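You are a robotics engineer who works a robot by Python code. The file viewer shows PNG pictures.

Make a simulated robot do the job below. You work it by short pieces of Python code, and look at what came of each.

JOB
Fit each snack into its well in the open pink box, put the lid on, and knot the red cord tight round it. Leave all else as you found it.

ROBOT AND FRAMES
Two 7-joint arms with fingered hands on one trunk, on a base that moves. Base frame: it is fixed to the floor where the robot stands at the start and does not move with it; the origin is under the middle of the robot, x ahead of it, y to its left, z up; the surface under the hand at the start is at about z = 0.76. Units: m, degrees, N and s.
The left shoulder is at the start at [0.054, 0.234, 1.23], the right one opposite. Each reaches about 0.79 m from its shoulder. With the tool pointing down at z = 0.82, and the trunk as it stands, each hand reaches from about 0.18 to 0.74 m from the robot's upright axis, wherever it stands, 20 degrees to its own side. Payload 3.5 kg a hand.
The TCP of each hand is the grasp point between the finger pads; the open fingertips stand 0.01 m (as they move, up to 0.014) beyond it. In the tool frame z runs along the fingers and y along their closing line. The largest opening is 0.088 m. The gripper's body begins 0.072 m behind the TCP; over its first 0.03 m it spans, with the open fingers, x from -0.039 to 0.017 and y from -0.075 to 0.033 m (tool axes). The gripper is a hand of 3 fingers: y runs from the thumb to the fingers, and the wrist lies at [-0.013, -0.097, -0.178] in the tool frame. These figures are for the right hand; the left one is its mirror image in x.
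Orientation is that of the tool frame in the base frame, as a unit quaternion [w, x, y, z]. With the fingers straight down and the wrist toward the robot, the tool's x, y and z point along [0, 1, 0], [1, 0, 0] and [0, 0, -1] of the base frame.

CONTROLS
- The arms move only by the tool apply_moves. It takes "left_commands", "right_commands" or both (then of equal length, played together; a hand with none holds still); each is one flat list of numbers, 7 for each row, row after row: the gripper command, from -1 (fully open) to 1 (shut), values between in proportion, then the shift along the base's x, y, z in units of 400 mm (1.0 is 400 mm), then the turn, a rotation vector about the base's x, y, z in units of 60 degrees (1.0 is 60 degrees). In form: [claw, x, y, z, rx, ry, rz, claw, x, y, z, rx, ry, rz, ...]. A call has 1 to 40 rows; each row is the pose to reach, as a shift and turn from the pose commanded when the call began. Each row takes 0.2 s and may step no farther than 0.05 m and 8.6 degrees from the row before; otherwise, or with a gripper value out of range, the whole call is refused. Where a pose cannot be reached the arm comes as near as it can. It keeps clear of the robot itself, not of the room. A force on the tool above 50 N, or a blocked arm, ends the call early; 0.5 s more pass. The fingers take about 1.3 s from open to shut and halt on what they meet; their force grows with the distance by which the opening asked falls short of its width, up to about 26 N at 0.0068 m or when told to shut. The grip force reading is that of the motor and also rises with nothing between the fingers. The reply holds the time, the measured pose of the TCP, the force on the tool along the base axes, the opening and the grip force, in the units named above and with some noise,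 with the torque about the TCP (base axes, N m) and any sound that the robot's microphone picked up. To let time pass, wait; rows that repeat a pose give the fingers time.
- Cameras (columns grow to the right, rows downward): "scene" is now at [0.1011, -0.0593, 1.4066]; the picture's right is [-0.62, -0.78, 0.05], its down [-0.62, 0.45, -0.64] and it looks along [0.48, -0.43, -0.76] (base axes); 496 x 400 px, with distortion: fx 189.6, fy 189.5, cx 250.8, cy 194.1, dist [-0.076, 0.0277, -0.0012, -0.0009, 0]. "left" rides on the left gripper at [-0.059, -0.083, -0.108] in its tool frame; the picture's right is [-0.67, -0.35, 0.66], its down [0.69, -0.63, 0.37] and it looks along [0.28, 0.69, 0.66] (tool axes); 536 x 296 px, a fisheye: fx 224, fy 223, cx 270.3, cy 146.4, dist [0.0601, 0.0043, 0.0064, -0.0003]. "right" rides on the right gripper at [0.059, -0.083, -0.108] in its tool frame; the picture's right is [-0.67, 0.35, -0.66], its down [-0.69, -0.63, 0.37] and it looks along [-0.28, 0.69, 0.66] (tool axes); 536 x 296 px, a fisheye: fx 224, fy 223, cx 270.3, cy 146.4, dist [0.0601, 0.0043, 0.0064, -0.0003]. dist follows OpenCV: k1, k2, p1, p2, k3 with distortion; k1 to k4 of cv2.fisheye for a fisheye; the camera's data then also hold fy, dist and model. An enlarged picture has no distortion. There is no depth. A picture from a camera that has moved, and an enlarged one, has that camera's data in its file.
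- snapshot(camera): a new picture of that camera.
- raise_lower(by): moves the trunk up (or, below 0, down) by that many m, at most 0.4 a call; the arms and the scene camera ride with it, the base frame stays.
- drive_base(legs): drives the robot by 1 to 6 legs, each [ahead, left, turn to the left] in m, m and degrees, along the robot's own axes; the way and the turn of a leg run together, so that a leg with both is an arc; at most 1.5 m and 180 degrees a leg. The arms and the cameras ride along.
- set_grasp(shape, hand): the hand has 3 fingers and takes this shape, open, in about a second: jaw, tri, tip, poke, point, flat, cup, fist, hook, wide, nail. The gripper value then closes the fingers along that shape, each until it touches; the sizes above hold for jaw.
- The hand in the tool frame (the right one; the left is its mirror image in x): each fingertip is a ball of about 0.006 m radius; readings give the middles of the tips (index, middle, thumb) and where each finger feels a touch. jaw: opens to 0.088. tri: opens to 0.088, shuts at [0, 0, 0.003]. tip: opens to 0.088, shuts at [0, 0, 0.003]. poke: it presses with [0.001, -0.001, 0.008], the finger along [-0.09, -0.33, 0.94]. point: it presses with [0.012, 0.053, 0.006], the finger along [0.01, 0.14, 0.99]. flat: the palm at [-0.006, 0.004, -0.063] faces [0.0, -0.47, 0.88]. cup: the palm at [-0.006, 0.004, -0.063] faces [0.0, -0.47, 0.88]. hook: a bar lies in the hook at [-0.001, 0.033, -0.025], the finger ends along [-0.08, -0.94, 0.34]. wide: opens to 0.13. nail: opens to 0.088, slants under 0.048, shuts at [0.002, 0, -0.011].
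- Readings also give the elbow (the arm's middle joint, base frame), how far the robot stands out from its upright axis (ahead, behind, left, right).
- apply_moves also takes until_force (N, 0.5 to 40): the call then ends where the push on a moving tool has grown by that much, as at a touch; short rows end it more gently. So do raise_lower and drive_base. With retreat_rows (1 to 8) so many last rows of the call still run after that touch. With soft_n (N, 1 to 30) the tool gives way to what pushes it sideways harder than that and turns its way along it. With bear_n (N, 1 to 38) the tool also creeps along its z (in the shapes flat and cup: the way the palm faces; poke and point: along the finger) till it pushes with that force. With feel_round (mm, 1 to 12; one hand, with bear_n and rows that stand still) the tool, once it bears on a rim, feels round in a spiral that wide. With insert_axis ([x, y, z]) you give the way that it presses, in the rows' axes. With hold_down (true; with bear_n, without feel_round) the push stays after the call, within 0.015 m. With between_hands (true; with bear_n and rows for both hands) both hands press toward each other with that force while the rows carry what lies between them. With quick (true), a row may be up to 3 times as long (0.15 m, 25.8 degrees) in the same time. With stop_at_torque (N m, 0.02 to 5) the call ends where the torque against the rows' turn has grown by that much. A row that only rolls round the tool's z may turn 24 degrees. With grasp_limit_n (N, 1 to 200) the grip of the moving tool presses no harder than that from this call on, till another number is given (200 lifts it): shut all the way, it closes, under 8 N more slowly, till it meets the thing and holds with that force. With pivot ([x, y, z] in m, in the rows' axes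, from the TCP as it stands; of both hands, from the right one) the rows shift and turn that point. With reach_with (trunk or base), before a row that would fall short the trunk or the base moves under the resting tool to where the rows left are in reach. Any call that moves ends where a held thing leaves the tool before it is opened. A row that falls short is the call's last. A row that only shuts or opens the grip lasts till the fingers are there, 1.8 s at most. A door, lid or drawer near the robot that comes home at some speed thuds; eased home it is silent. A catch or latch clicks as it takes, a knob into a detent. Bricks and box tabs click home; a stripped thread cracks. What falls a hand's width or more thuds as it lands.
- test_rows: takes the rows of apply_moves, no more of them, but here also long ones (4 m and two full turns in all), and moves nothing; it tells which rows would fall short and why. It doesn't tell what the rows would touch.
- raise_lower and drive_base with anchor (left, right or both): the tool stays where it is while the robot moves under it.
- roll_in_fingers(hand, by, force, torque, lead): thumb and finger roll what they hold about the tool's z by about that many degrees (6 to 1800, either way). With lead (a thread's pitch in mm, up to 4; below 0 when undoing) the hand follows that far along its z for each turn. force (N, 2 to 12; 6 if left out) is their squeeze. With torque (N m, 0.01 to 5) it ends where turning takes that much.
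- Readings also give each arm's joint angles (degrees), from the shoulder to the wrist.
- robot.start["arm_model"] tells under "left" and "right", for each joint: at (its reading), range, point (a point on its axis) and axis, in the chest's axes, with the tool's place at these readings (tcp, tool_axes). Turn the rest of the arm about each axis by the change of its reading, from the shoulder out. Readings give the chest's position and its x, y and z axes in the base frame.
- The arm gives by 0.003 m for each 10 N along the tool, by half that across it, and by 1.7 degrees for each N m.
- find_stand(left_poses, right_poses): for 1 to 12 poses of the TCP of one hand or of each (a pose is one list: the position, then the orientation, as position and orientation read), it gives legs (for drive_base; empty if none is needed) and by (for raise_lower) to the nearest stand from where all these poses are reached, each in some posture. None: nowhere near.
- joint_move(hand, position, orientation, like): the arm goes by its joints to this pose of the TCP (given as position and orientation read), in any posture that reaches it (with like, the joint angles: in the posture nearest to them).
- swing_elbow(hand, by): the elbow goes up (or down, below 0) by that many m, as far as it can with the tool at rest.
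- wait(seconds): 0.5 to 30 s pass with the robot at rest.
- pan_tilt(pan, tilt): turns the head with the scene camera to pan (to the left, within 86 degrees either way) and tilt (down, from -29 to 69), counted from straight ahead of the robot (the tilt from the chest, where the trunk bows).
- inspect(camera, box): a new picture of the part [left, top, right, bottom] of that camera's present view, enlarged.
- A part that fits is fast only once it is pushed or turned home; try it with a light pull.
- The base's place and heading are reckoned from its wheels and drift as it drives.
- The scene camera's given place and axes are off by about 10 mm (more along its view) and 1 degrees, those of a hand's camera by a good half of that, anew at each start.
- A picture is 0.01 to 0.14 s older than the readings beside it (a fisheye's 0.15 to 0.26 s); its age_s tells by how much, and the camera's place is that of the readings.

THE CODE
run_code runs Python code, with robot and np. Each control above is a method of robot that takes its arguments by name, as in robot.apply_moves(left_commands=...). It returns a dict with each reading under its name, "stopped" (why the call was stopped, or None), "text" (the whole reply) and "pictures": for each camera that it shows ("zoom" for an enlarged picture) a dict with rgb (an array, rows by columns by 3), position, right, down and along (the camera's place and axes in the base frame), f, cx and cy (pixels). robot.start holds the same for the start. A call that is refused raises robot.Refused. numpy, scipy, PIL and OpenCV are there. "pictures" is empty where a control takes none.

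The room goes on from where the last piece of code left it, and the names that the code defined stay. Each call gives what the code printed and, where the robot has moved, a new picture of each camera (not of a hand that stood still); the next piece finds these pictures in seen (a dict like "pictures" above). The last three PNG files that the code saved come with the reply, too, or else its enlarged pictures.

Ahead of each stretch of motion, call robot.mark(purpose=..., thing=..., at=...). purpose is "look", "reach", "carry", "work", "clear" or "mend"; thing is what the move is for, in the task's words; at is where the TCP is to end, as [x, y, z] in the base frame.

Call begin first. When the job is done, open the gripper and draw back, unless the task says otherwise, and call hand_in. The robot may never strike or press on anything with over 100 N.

Request:
begin()

```text
The code runs in /workdir/runs/start0.
t: 0.0
left_position: [0.5512, -0.0999, 1.0809]
left_orientation: [0.0, 0.707, 0.707, 0.0]
left_force: [-0.6, 0.2, 0.4]
left_torque: [-0.02, 0.01, 0.0]
left_gripper_width: 0.0879
left_finger_force: 0.1
left_shape: jaw
left_fingertips: [[-0.0052, 0.0491, 0.0018], [0.0084, 0.0502, 0.0032], [-0.0001, -0.0501, 0.0014]]
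left_joint angles: [93.1, 13.4, -63.0, 71.1, 82.7, -106.7, 106.8]
left_elbow: [0.3511, 0.1827, 1.2241]
right_position: [0.3274, -0.3815, 0.9149]
right_orientation: [0.0, 0.707, 0.707, -0.001]
right_force: [0.0, 0.5, 1.0]
right_torque: [-0.01, -0.01, -0.01]
right_gripper_width: 0.0875
right_finger_force: 0.1
right_shape: jaw
right_fingertips: [[0.0048, 0.049, 0.0021], [-0.0091, 0.0495, 0.0029], [-0.0003, -0.0503, 0.0008]]
right_joint angles: [-21.2, 101.7, -10.2, 134.7, 39.7, -43.4, 87.5]
right_elbow: [0.0433, -0.5378, 1.2605]
trunk travel left (down, up): [-0.288, 0.166]
robot x, y, heading: [-0.0022, 0.0006, -0.0]
stands out: [0.616, 0.23, 0.302, 0.611]
chest position: [-0.0056, -0.0027, 1.2131]
chest axes: [[0.9971, 0.0001, -0.0767], [0.0, 1.0, 0.0019], [0.0767, -0.0019, 0.9971]]
head pan, tilt: [-38.7, 46.4]
at 0 s; pictures: scene, right, left
```

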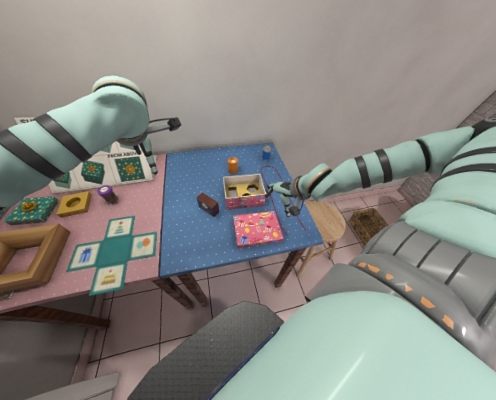

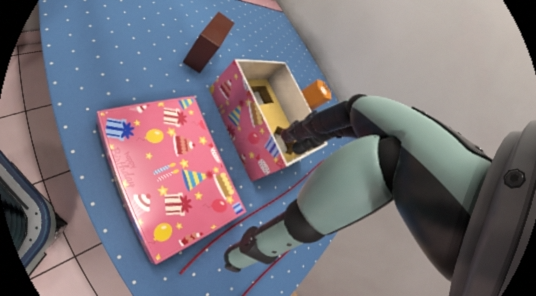

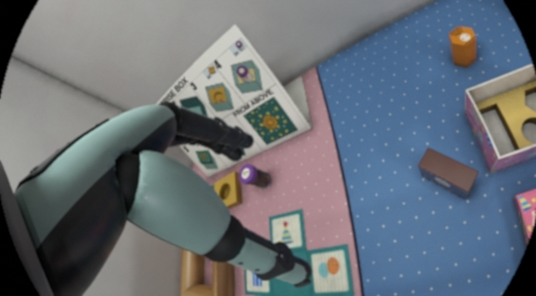

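```python
print(robot.start.keys())
print(robot.start['arm_model'])
for k,v in robot.start['pictures'].items():
    print(k,{a:b for a,b in v.items() if a!='rgb'})
r1=robot.inspect(camera='scene',box=[180,130,330,260])
print(r1['text'])
z=r1['pictures']['zoom']; print({a:b for a,b in z.items() if a!='rgb'}, z['rgb'].shape)
```

```text
dict_keys(['stopped', 'text', 't', 'left_position', 'left_orientation', 'left_force', 'left_torque', 'left_gripper_width', 'left_finger_force', 'left_shape', 'left_fingertips', 'left_joint angles', 'left_elbow', 'right_position', 'right_orientation', 'right_force', 'right_torque', 'right_gripper_width', 'right_finger_force', 'right_shape', 'right_fingertips', 'right_joint angles', 'right_elbow', 'trunk travel left (down, up)', 'robot x, y, heading', 'stands out', 'chest position', 'chest axes', 'head pan, tilt', 'pictures', 'arm_model'])
{'left': {'at': [93.13, 13.43, -62.99, 71.1, 82.73, -106.66, 106.76], 'range': [[-66.0, 170.0], [-23.0, 147.0], [-147.0, 147.0], [2.0, 144.0], [-164.0, 164.0], [-164.0, 164.0], [-172.0, 172.0]], 'point': [[0.0373, 0.1753, 0.0007], [0.0571, 0.2366, 0.0207], [0.1471, 0.2294, 0.0239], [0.3547, 0.1845, 0.0361], [0.405, 0.1042, 0.0512], [0.4524, -0.0814, 0.0845], [0.4888, -0.0815, 0.0433]], 'axis': [[0.0005, -0.9559, -0.2937], [-0.0567, -0.2932, 0.9544], [-0.9963, 0.0788, -0.035], [0.021, -0.1714, -0.985], [-0.2436, 0.9546, -0.1713], [-0.9524, 0.2495, -0.175], [-0.6622, 0.0023, 0.7493]], 'slides': [False, False, False, False, False, False, False], 'tcp': [0.5628, -0.0946, -0.0852], 'tool_axes': [[0.0002, 1.0, -0.0029], [0.997, 0.0, 0.0779], [0.0779, -0.0029, -0.997]]}, 'right': {'at': [-21.19, 101.67, -10.15, 134.73, 39.67, -43.44, 87.53], 'range': [[-66.0, 170.0], [-23.0, 147.0], [-147.0, 147.0], [2.0, 144.0],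 [-164.0, 164.0], [-164.0, 164.0], [-172.0, 172.0]], 'point': [[0.0372, -0.1707, 0.0014], [0.03, -0.2377, 0.0028], [0.0268, -0.3259, 0.0218], [0.0441, -0.5359, 0.0517], [0.1186, -0.5048, -0.0001], [0.2416, -0.3903, -0.0978], [0.278, -0.3904, -0.139]], 'axis': [[-0.0008, -0.9548, 0.2973], [-0.9332, 0.1076, 0.343], [-0.0354, -0.977, 0.2103], [0.5166, 0.1622, 0.8407], [0.6327, 0.5892, -0.5025], [0.9797, -0.0347, 0.1975], [0.6616, -0.0013, -0.7498]], 'slides': [False, False, False, False, False, False, False], 'tcp': [0.3519, -0.378, -0.2677], 'tool_axes': [[-0.002, 1.0, -0.0035], [0.997, 0.0023, 0.0771], [0.0772, -0.0033, -0.997]]}}
scene {'position': array([ 0.1011, -0.0593,  1.4066]), 'right': array([-0.6229, -0.7809,  0.0464]), 'down': array([-0.6168,  0.4538, -0.6432]), 'along': array([ 0.4812, -0.4293, -0.7643]), 'f': 189.6, 'cx': 250.8, 'cy': 194.1, 'fy': 189.5, 'dist': array([-0.076 ,  0.0277, -0.0012, -0.0009,  0.    ]), 'model': 'radial', 'age_s': 0.041}
right {'position': array([ 0.2436, -0.3234,  1.0229]), 'right': array([ 0.3517, -0.6703,  0.6534]), 'down': array([-0.629 , -0.6862, -0.3653]), 'along': array([ 0.6932, -0.2825, -0.663 ]), 'f': 224.0, 'cx': 270.3, 'cy': 146.4, 'fy': 223.0, 'dist': array([ 0.0601,  0.0043,  0.0064, -0.0003]), 'model': 'fisheye', 'age_s': 0.18}
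left {'position': array([ 0.4697, -0.1587,  1.1911]), 'right': array([-0.3484, -0.6701, -0.6555]), 'down': array([-0.6298,  0.6853, -0.3658]), 'along': array([ 0.6943,  0.2853, -0.6607]), 'f': 224.0, 'cx': 270.3, 'cy': 146.4, 'fy': 223.0, 'dist': array([ 0.0601,  0.0043,  0.0064, -0.0003]), 'model': 'fisheye', 'age_s': 0.198}
2.97 times; it has an f, cx and cy of its own
{'position': array([ 0.1011, -0.0593,  1.4066]), 'right': array([-0.6229, -0.7809,  0.0464]), 'down': array([-0.6168,  0.4538, -0.6432]), 'along': array([ 0.4812, -0.4293, -0.7643]), 'f': 562.6, 'cx': 234.6, 'cy': 193.8, 'age_s': 0.041} (394, 496, 3)
at 0 s; pictures: 002_zoom.png
```

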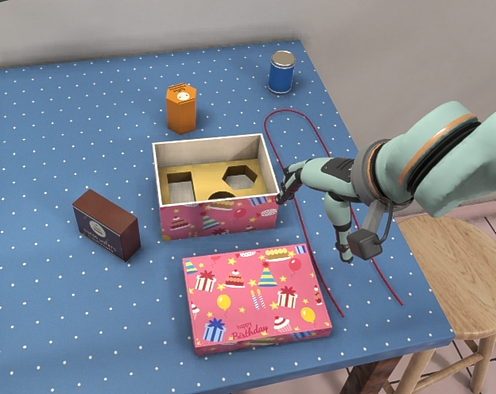

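```python
import cv2, pickle
from PIL import Image
Z={}
def zoom(cam,box,name,scale=2):
    r=robot.inspect(camera=cam,box=box)
    z=r['pictures']['zoom']; Z[name]=z
    im=Image.fromarray(z['rgb']); im=im.resize((im.width*scale,im.height*scale),Image.LANCZOS); im.save(name+'.png')
    print(name,z['rgb'].shape,z['f'],z['cx'],z['cy'])
    return z
zoom('scene',[205,150,290,218],'a1')
zoom('scene',[215,185,310,260],'a2')
zoom('scene',[215,130,300,198],'a3')
```

```text
a1 (394, 496, 3) 1091.6 266.8 255.6
a2 (394, 496, 3) 974.1 186.1 48.1
a3 (394, 496, 3) 1086.0 208.5 371.7
at 0 s; pictures: a1.png, a2.png, a3.png
```

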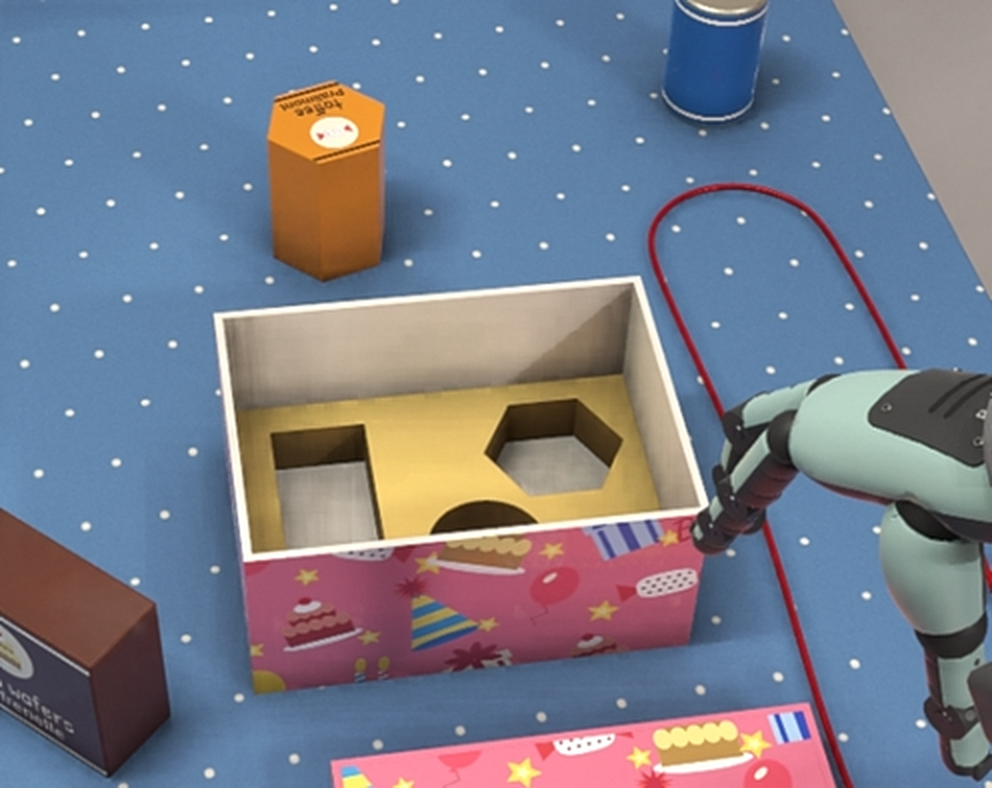

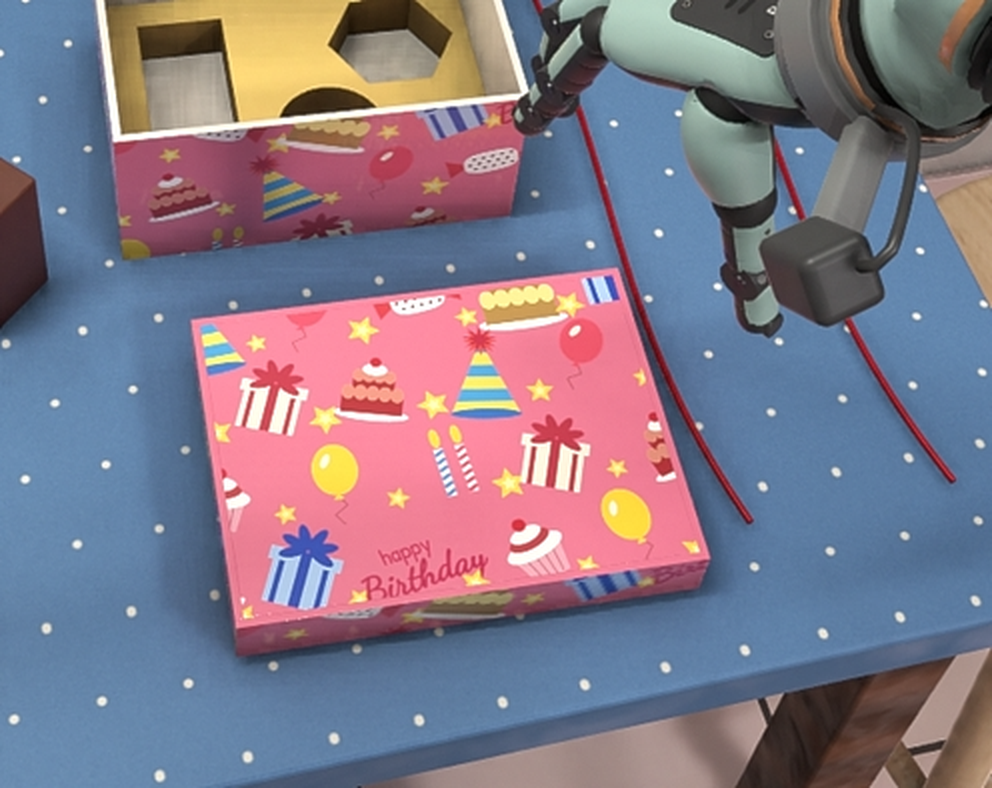

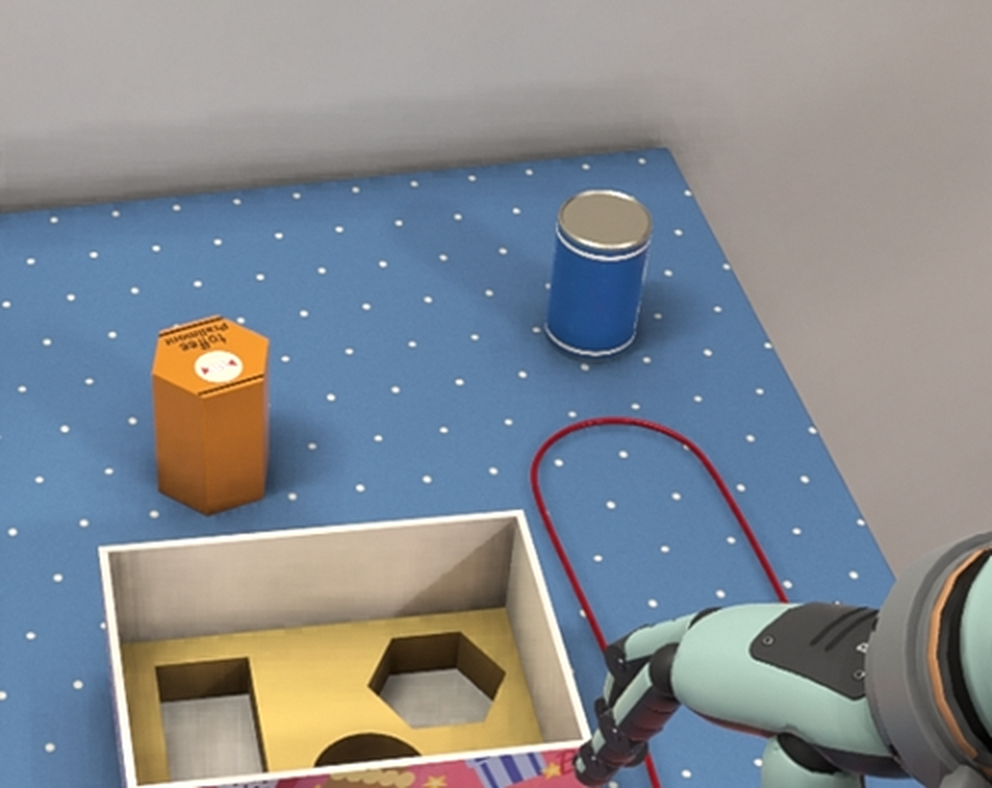

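```python
zoom('scene',[0,110,180,255],'b1')
zoom('left',[150,10,330,190],'b2')
zoom('right',[80,0,360,296],'b3')
```

```text
b1 (394, 496, 3) 491.9 679.8 228.0
b2 (536, 536, 3) 557.0 366.1 416.1
b3 (536, 536, 3) 275.8 373.7 264.0
at 0 s; pictures: b1.png, b2.png, b3.png
```

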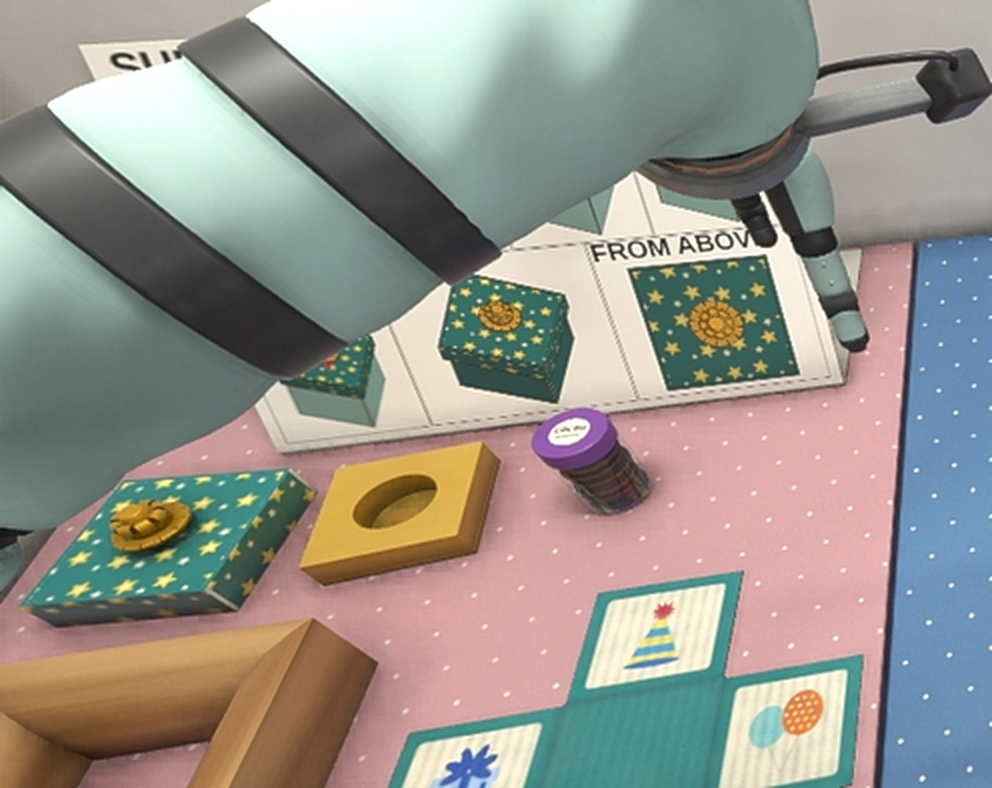

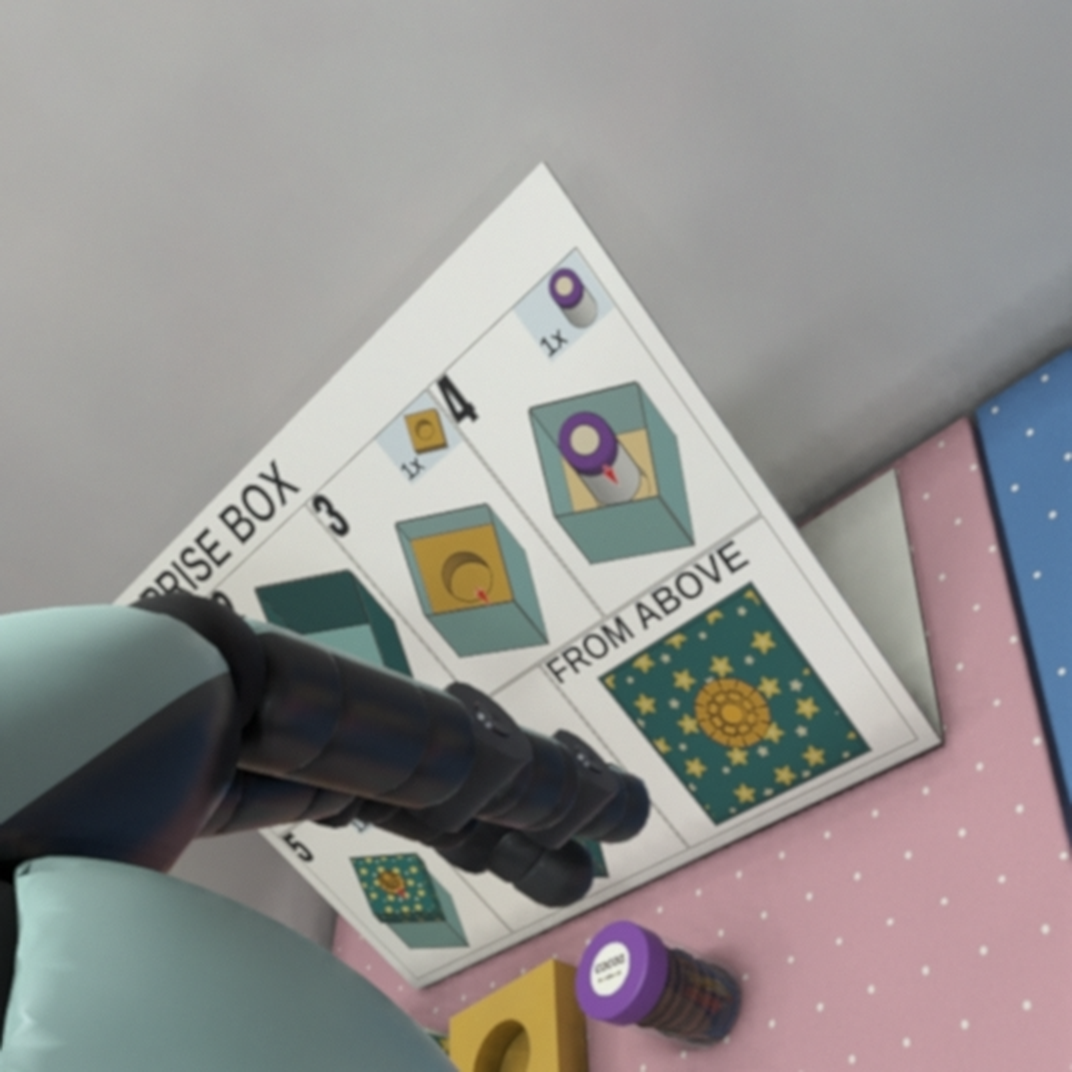

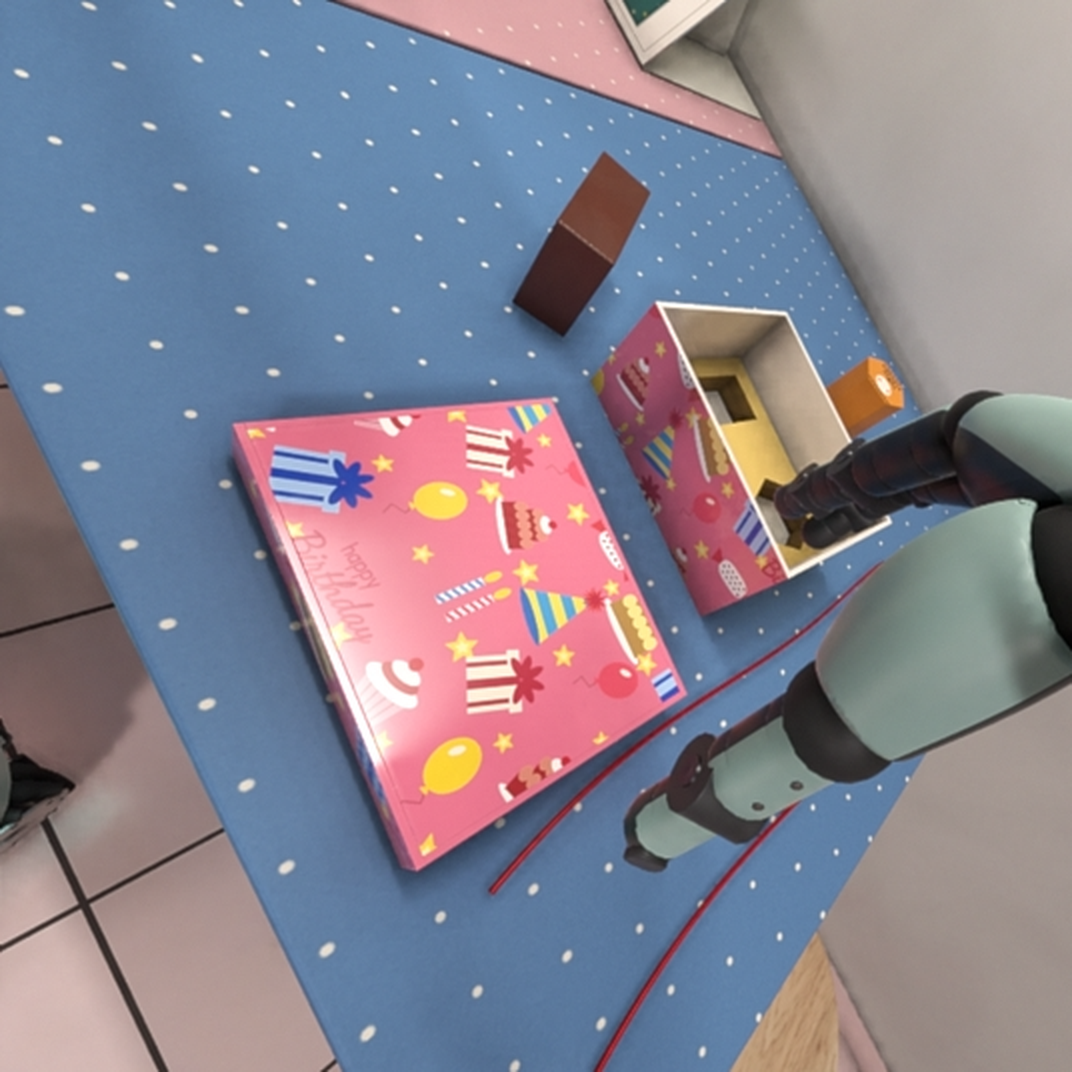

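```python
zoom('scene',[150,130,400,330],'c1')
zoom('left',[380,10,536,230],'c2')
zoom('scene',[170,170,255,238],'c3')
```

```text
c1 (394, 496, 3) 354.0 198.7 124.8
c2 (536, 536, 3) 125.0 267.8 267.8
c3 (394, 496, 3) 1080.4 469.8 139.1
at 0 s; pictures: c1.png, c2.png, c3.png
```

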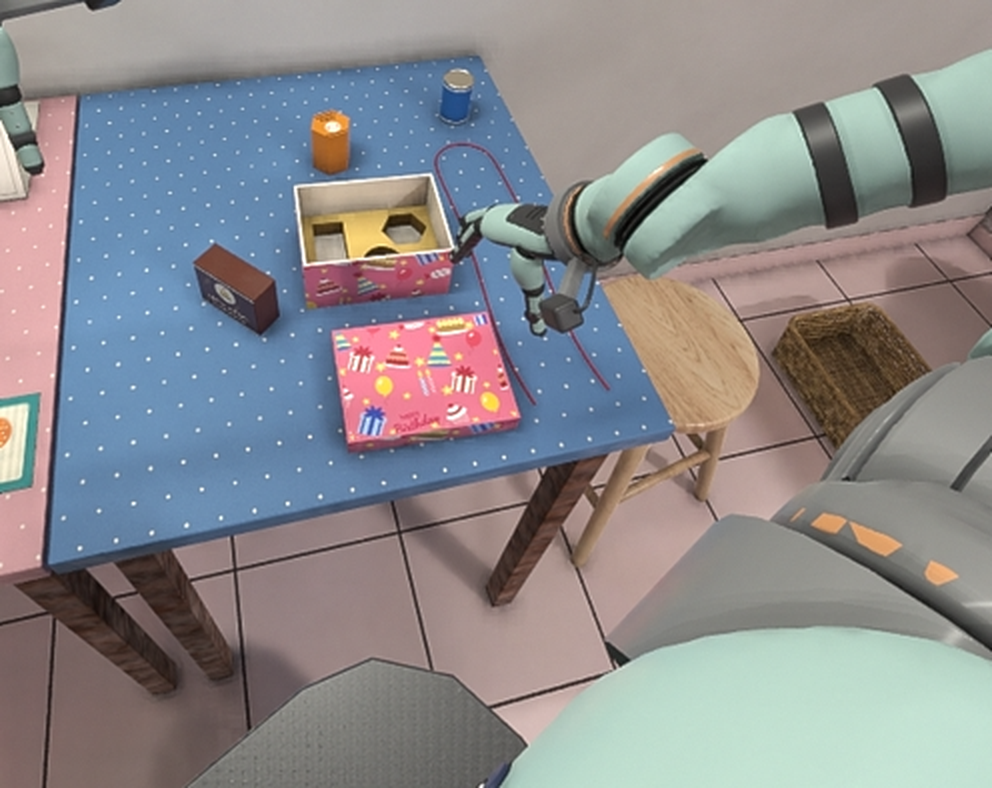

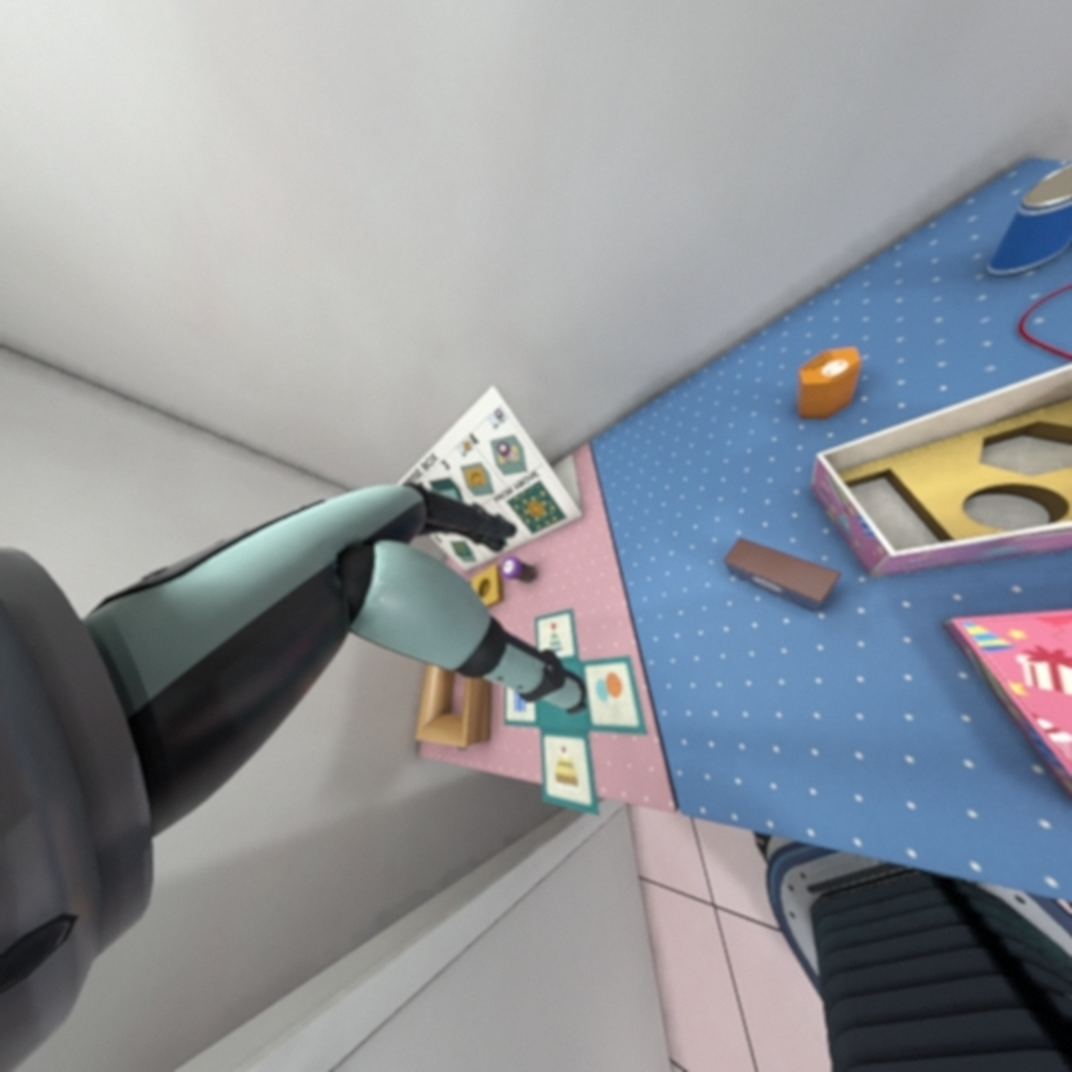

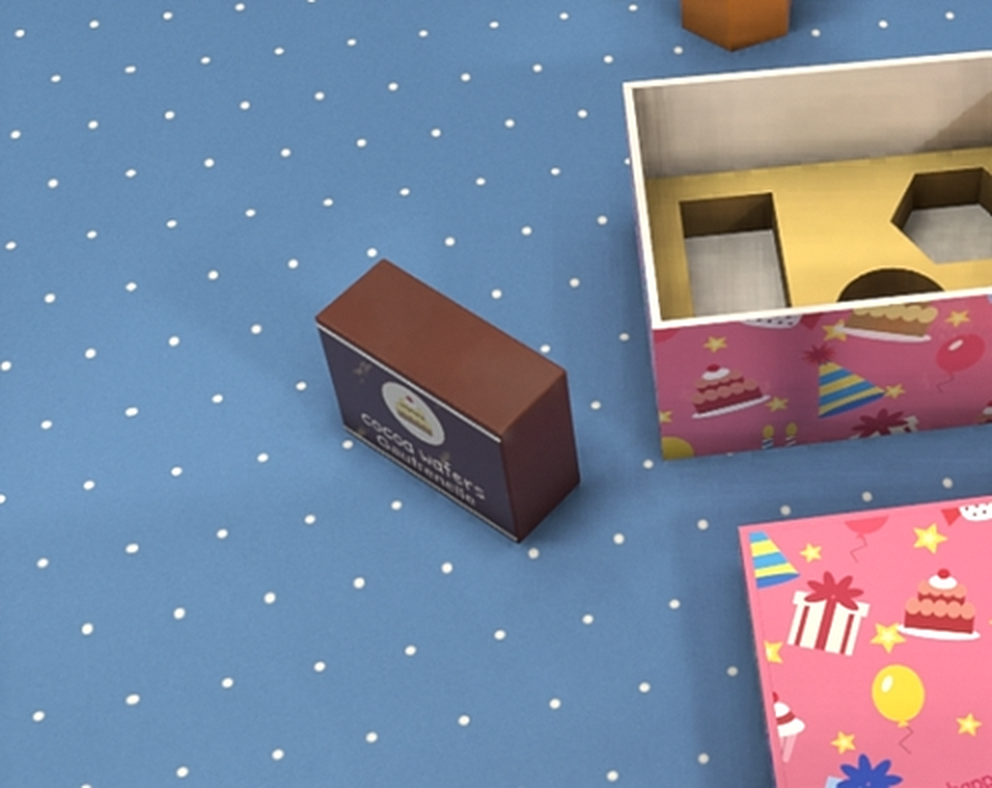

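```python
from scipy.spatial.transform import Rotation as Rot
from scipy.optimize import least_squares
np.set_printoptions(precision=4,suppress=True,linewidth=160)
def camR(c): 
    R=np.stack([c['right'],c['down'],c['along']],1).astype(float)
    u,s,vt=np.linalg.svd(R); return u@vt
def proj(c,P):
    P=np.atleast_2d(P).astype(float); X=(P-c['position'])@camR(c)
    m=c.get('model'); fx=c['f']; fy=c.get('fy',fx)
    if m=='fisheye':
        r=np.hypot(X[:,0],X[:,1]); th=np.arctan2(r,X[:,2]); k=c['dist']
        td=th*(1+k[0]*th**2+k[1]*th**4+k[2]*th**6+k[3]*th**8); s=td/np.maximum(r,1e-9)
        x=X[:,0]*s; y=X[:,1]*s
    else:
        x=X[:,0]/X[:,2]; y=X[:,1]/X[:,2]
        if m=='radial':
            k1,k2,p1,p2,k3=c['dist']; r2=x*x+y*y; g=1+k1*r2+k2*r2**2+k3*r2**3
            x,y=x*g+2*p1*x*y+p2*(r2+2*x*x), y*g+p1*(r2+2*y*y)+2*p2*x*y
    return np.stack([fx*x+c['cx'],fy*y+c['cy']],1)
def ray(c,uv):
    uv=np.atleast_2d(uv).astype(float); m=c.get('model'); fx=c['f']; fy=c.get('fy',fx)
    x=(uv[:,0]-c['cx'])/fx; y=(uv[:,1]-c['cy'])/fy
    if m=='fisheye':
        td=np.hypot(x,y); th=td.copy(); k=c['dist']
        for _ in range(20): th=td/(1+k[0]*th**2+k[1]*th**4+k[2]*th**6+k[3]*th**8)
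        s=np.sin(th)/np.maximum(td,1e-9); d=np.stack([x*s,y*s,np.cos(th)],1)
    else:
        if m=='radial':
            K=np.array([[fx,0,c['cx']],[0,fy,c['cy']],[0,0,1]]); q=cv2.undistortPoints(uv[:,None,:],K,np.array(c['dist']))[:,0]; x,y=q[:,0],q[:,1]
        d=np.stack([x,y,np.ones_like(x)],1); d/=np.linalg.norm(d,axis=1)[:,None]
    return d@camR(c).T
def onz(c,uv,z):
    d=ray(c,uv); t=(z-c['position'][2])/d[:,2]; return c['position']+d*t[:,None]
def tri(obs):
    A=np.zeros((3,3)); b=np.zeros(3); L=[]
    for c,uv in obs:
        d=ray(c,uv)[0]; M=np.eye(3)-np.outer(d,d); A+=M; b+=M@c['position']; L.append((M,c['position']))
    p=np.linalg.solve(A,b); return p,[round(float(np.linalg.norm(M@(p-o))),4) for M,o in L]
def px(u,v,s=2): return ((u+0.5)/s-0.5,(v+0.5)/s-0.5)
def ortho(c,x0,x1,y0,y1,z,res=0.001):
    xs=np.arange(x1,x0,-res); ys=np.arange(y1,y0,-res)
    X,Y=np.meshgrid(xs,ys,indexing='ij'); P=np.stack([X.ravel(),Y.ravel(),np.full(X.size,z)],1)
    uv=proj(c,P).astype(np.float32).reshape(X.shape+(2,))
    return cv2.remap(c['rgb'],uv[...,0],uv[...,1],cv2.INTER_CUBIC)
pairs={'boxFL':[('a1',217,316),('b3',786,312)],'boxNL':[('a1',246,557),('b3',657,304)],'boxNR':[('a1',707,510),('b3',789,577)],'boxFR':[('a1',640,278),('b3',890,522)],
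'boxNLb':[('a1',255,694),('b3',592,385)],'boxNRb':[('a1',690,642),('b3',704,615)],
'lidFL':[('a2',192,321),('b3',555,399)],'lidFR':[('a2',619,268),('b3',686,694)],'lidNR':[('a2',709,558),('b3',415,870)],'lidNL':[('a2',236,626),('b3',233,424)],
'cord1':[('a2',750,521),('b3',492,891)],
'waf1':[('c3',385,259),('b3',649,192)],'waf2':[('c3',317,318),('b3',605,152)],'waf3':[('c3',567,371),('b3',614,263)],'waf4':[('c3',503,433),('b3',560,221)],'waf4b':[('c3',520,542),('b3',514,300)],'waf3b':[('c3',580,482),('b3',564,335)]}
for k,o in pairs.items():
    print(k,*tri([(Z[n],px(u,v)) for n,u,v in o]))
print(onz(Z['c1'],[px(484,57),px(674,430),px(50,563),px(78,96)],0.76))
print(onz(Z['a3'],[px(593,338),px(211,490),px(615,420)],0.76))
print(onz(Z['a2'],[px(750,521),px(953,481)],0.762))
```

```text
boxFL [ 0.5953 -0.3425  0.8474] [0.0035, 0.0035]
boxNL [ 0.5013 -0.2905  0.8405] [0.0027, 0.0027]
boxNR [ 0.4199 -0.4246  0.8488] [0.0039, 0.0039]
boxFR [ 0.5134 -0.4733  0.8546] [0.0027, 0.0027]
boxNLb [ 0.5058 -0.2916  0.7578] [0.0037, 0.0037]
boxNRb [ 0.4203 -0.4261  0.7759] [0.0053, 0.0053]
lidFL [ 0.4522 -0.2879  0.7826] [0.0046, 0.0046]
lidFR [ 0.3693 -0.4346  0.7871] [0.0045, 0.0045]
lidNR [ 0.263  -0.3854  0.7584] [0.0006, 0.0006]
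lidNL [ 0.3409 -0.2271  0.7776] [0.0012, 0.0012]
cord1 [ 0.2734 -0.4281  0.7223] [0.0009, 0.0009]
waf1 [ 0.5858 -0.2349  0.8325] [0.0026, 0.0026]
waf2 [ 0.5779 -0.2044  0.8311] [0.0031, 0.0031]
waf3 [ 0.5087 -0.2597  0.8316] [0.0034, 0.0034]
waf4 [ 0.5006 -0.2297  0.8299] [0.0032, 0.0032]
waf4b [ 0.5022 -0.2289  0.7648] [0.0037, 0.0037]
waf3b [ 0.5113 -0.2597  0.7651] [0.0041, 0.0041]
[[ 0.7371 -0.7777  0.76  ]
 [ 0.1591 -0.499   0.76  ]
 [ 0.4117  0.0342  0.76  ]
 [ 0.9998 -0.2349  0.76  ]]
[[ 0.6526 -0.6421  0.76  ]
 [ 0.6722 -0.4398  0.76  ]
 [ 0.604  -0.6122  0.76  ]]
[[ 0.264  -0.4061  0.762 ]
 [ 0.2289 -0.4798  0.762 ]]
at 0 s; pictures: none, as the robot has not moved
```

```python
S0={k:robot.snapshot(camera=k)['pictures'][k] for k in ['scene','left','right']}
ims=[ortho(c,0.1,1.0,-0.85,0.1,0.76,0.002) for c in (Z['c1'],S0['right'],S0['left'])]
Image.fromarray(np.concatenate(ims,1)).save('o.png')
def dots(c,thr=25,size=(2,200)):
    g=c['rgb'][...,0].astype(np.float32)
    k=int(max(7,c['f']/60))|1
    bg=cv2.medianBlur(c['rgb'],2*k+1).astype(np.float32)
    blue=(bg[...,2]>bg[...,0]+30)&(bg[...,1]>bg[...,0]+10)
    d=g-bg[...,0]
    m=((d>thr)).astype(np.uint8)
    n,lab,st,cen=cv2.connectedComponentsWithStats(m)
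    out=[]
    for i in range(1,n):
        x,y,w,h,a=st[i]
        if a<size[0] or a>size[1] or max(w,h)>2.5*min(w,h)+1 or x<3 or y<3 or x+w>g.shape[1]-3 or y+h>g.shape[0]-3: continue
        if not blue[max(y-3,0):y+h+3,max(x-3,0):x+w+3].all(): continue
        sub=np.clip(d[y-1:y+h+1,x-1:x+w+1]-thr*0.4,0,None); yy,xx=np.mgrid[y-1:y+h+1,x-1:x+w+1]
        out.append([(sub*xx).sum()/sub.sum(),(sub*yy).sum()/sub.sum()])
    return np.array(out)
for n in ['a1','a2','a3','c3','c1','b3']:
    D=dots(Z[n]); print(n,len(D))
P=onz(Z['c3'],dots(Z['c3']),0.76)
from scipy.spatial import cKDTree
dd,ii=cKDTree(P).query(P,k=5)
v=(P[ii[:,1:]]-P[:,None]).reshape(-1,3)
print(np.round(v[100:130],4))
```

```text
a1 107
a2 58
a3 94
c3 95
c1 257
b3 158
[[-0.0129 -0.0271  0.    ]
 [ 0.0206 -0.0262  0.    ]
 [-0.0337 -0.0008  0.    ]
 [ 0.0078 -0.0529  0.    ]
 [-0.0128 -0.027   0.    ]
 [ 0.0127  0.027   0.    ]
 [ 0.0209 -0.0262  0.    ]
 [ 0.0336  0.0008  0.    ]
 [-0.0127 -0.027   0.    ]
 [ 0.0129  0.027   0.    ]
 [ 0.0208 -0.0262  0.    ]
 [ 0.0337  0.0008  0.    ]
 [ 0.0127  0.0271  0.    ]
 [-0.0129 -0.027   0.    ]
 [ 0.0207 -0.0262  0.    ]
 [ 0.0336  0.0008  0.    ]
 [-0.0127 -0.0271  0.    ]
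 [ 0.0129  0.0273  0.    ]
 [ 0.0209 -0.0263  0.    ]
 [ 0.0336  0.0008  0.    ]
 [ 0.0128  0.0268  0.    ]
 [-0.0129 -0.0273  0.    ]
 [ 0.0336  0.0005  0.    ]
 [-0.0212  0.0261  0.    ]
 [ 0.0128  0.0269  0.    ]
 [-0.0205  0.026   0.    ]
 [-0.0332 -0.0009  0.    ]
 [ 0.0211 -0.0263  0.    ]
 [-0.0128 -0.0268  0.    ]
 [ 0.0208 -0.0263  0.    ]]
at 0 s; pictures: o.png
```

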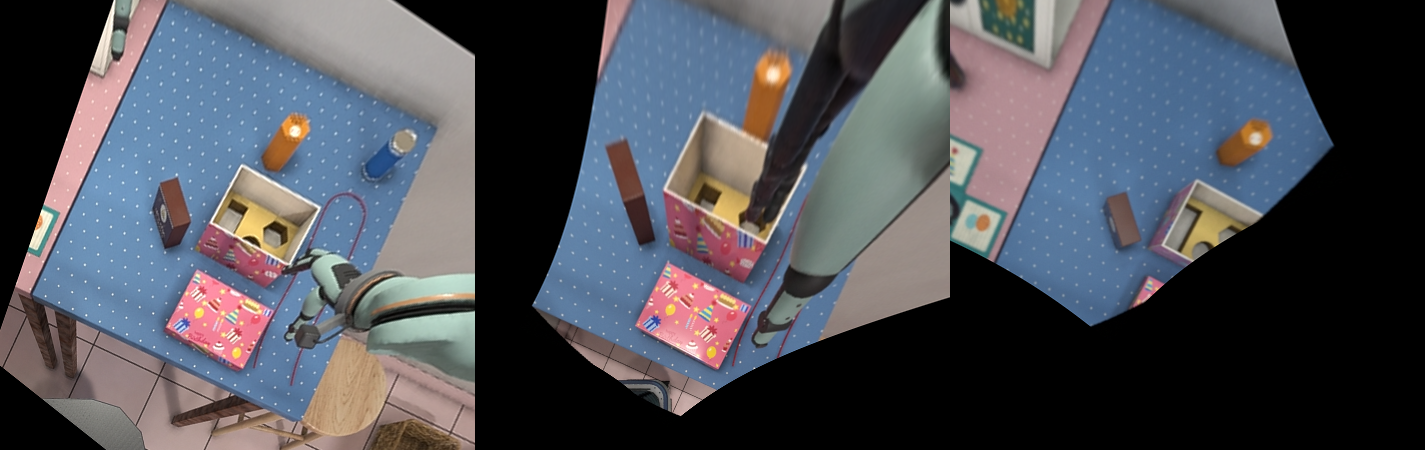

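```python
def corr(c,d):
    # d: 6 = shift (cam axes), rotvec (cam axes)
    R=camR(c); R2=R@Rot.from_rotvec(d[3:6]).as_matrix(); o=dict(c)
    o['position']=c['position']+R@d[:3]; o['right'],o['down'],o['along']=R2.T; return o
def latP(G,ij):
    x0,y0,ang,s,z=G; n=ij[:,1]*s; t=(ij[:,0]+0.5*ij[:,1])*s
    return np.stack([x0+n*np.cos(ang)-t*np.sin(ang),y0+n*np.sin(ang)+t*np.cos(ang),np.full(len(n),z)],1)
def latI(G,P):
    x0,y0,ang,s,z=G; dx=P[:,0]-x0; dy=P[:,1]-y0
    n=dx*np.cos(ang)+dy*np.sin(ang); t=-dx*np.sin(ang)+dy*np.cos(ang)
    j=np.round(n/s); i=np.round(t/s-0.5*j); ij=np.stack([i,j],1)
    return ij,np.linalg.norm(latP(G,ij)[:,:2]-P[:,:2],axis=1)
# dot just at the lid's far-left corner as the origin
print(onz(Z['a2'],[px(233,307)],0.76),onz(Z['b3'],[px(553,398),px(493,382)],0.76))
ims=[ortho(c,0.35,0.7,-0.4,-0.05,0.76,0.0007) for c in (Z['c3'],Z['b3'],S0['left'])]
Image.fromarray(np.concatenate(ims,1)).save('o.png')
```

```text
[[ 0.4559 -0.3098  0.76  ]] [[ 0.4773 -0.2854  0.76  ]
 [ 0.455  -0.2599  0.76  ]]
at 0 s; pictures: o.png
```

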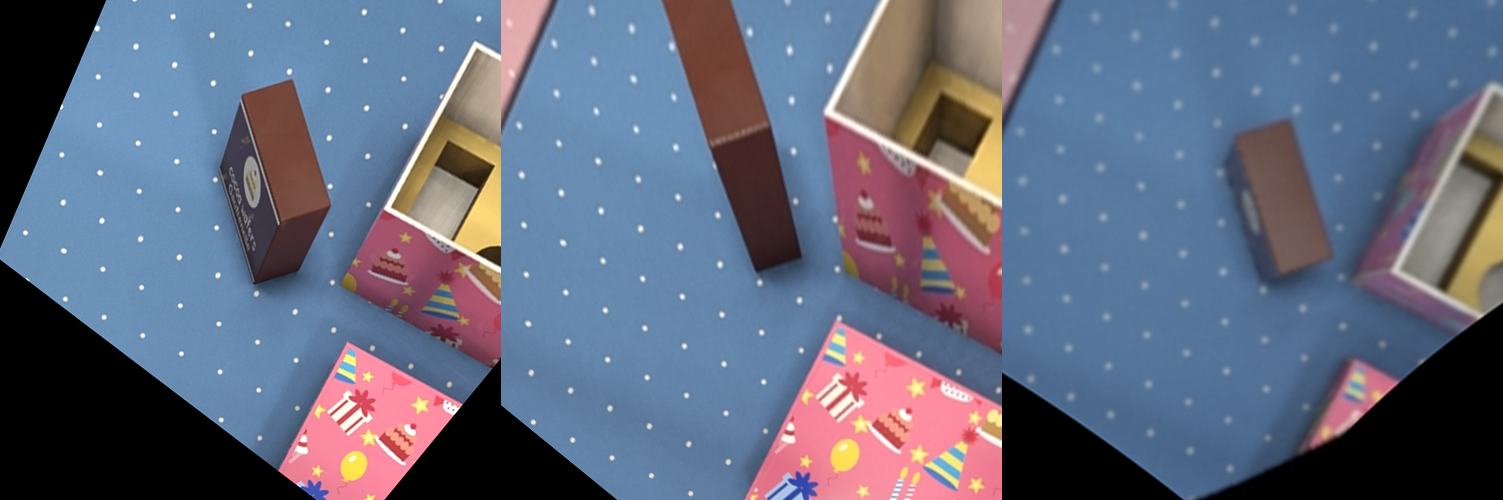

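```python
zoom('left',[330,40,500,280],'l1');
views=[('scene',Z[n]) for n in ['a1','a2','a3','c3','c1']]+[('right',Z['b3']),('left',Z['l1'])]
anchor={'scene':(0.7-293*0.0007,-0.05-257*0.0007),'right':(0.7-282*0.0007,-0.05-258*0.0007),'left':(0.7-290*0.0007,-0.05-268*0.0007)}
ang0=np.arctan2(0.027,0.0128)-np.pi/2
def fitone(c,D,G,d0=np.zeros(6),center=None,verbose=False):
    d=d0.copy(); 
    if center is None: center=G[:2]
    for rad,tol in [(0.06,0.008),(0.12,0.007),(0.2,0.006),(0.35,0.004),(0.7,0.003)]:
        P=onz(corr(c,d),D,G[4]); ij,e=latI(G,P)
        m=(np.linalg.norm(P[:,:2]-center,axis=1)<rad)&(e<tol)
        if m.sum()<3: continue
        f=lambda d: np.r_[((proj(corr(c,d),latP(G,ij[m]))-D[m])/0.4).ravel(),(d-d0)[:3]/0.01,(d-d0)[3:]/0.02]
        d=least_squares(f,d,loss='soft_l1',x_scale=0.01).x
    return d,ij[m],D[m]
obs=[]
dsc,_,_=fitone(Z['c1'],dots(Z['c1']),[*anchor['scene'],ang0,0.03,0.76])
for nm,c in views:
    G=[*anchor[nm],ang0,0.03,0.76]
    D=dots(c,thr=25 if nm!='left' else 10)
    d,ij,Dm=fitone(c,D,G,dsc if nm=='scene' else np.zeros(6))
    print(nm,len(D),len(Dm),d, np.sqrt(((proj(corr(c,d),latP(G,ij))-Dm)**2).mean()))
    obs.append((nm,c,ij,Dm))
idx={'scene':0,'right':1,'left':2}
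def res(p,fixs=False):
    G=p[18:23]; r=[]
    for nm,c,ij,Dm in obs:
        d=p[6*idx[nm]:6*idx[nm]+6]; r.append(((proj(corr(c,d),latP(G,ij))-Dm)/0.4).ravel())
    r+= [p[0:3]/0.008,p[3:6]/0.012,p[6:9]/0.004,p[9:12]/0.007,p[12:15]/0.004,p[15:18]/0.007,[(G[3]-0.03)/(1e-6 if fixs else 1e-3)]]
    return np.concatenate(r)
p0=np.r_[np.zeros(18),*anchor['right'],ang0,0.03,0.76]
for fx in (False,True):
    s=least_squares(res,p0,loss='soft_l1',x_scale=0.01,args=(fx,)); p=s.x
    print(p[:18].reshape(3,6),p[18:],np.degrees(p[20]),p[21]*1000,s.cost)
```

```text
l1 (536, 536, 3) 314.8 -36.6 230.2
scene 107 105 [-0.0078 -0.0022 -0.0049 -0.0025  0.0115  0.0004] 0.19067927335040125
scene 58 56 [-0.0088 -0.0037 -0.0018 -0.0041  0.0126 -0.0007] 0.18404861981702128
scene 94 92 [-0.0081 -0.0019 -0.0053 -0.0023  0.0119  0.0006] 0.13544473341618157
scene 95 95 [-0.0054 -0.0055 -0.0036 -0.0058  0.0085 -0.0003] 0.2237146925040438
scene 257 251 [-0.0065 -0.0031 -0.0029 -0.0039  0.0103  0.0001] 0.17232999389634646
right 158 155 [-0.001  -0.0065  0.0063 -0.0165 -0.0105  0.0129] 0.2992324628125638
left 184 183 [ 0.0054 -0.0075  0.0148 -0.0019  0.0275  0.0175] 0.3934540435994574
[[ 0.0025 -0.005  -0.0035 -0.0022  0.0002 -0.0133]
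 [ 0.0014 -0.0002 -0.003  -0.0051 -0.0169  0.0012]
 [ 0.0019  0.0011  0.0076 -0.0133  0.0211  0.0058]] [ 0.489  -0.2304 -0.4251  0.0297  0.768 ] -24.35625063031813 29.702783780675126 497.7473560528854
[[ 0.0023 -0.0045 -0.007  -0.0022  0.0002 -0.0134]
 [ 0.0008  0.0011 -0.002  -0.0051 -0.0169  0.0011]
 [ 0.0006  0.0005  0.0091 -0.0133  0.0211  0.0057]] [ 0.4911 -0.2302 -0.425   0.03    0.7639] -24.35304521717785 29.999998357925207 497.9938170363091
at 0 s; pictures: l1.png
```

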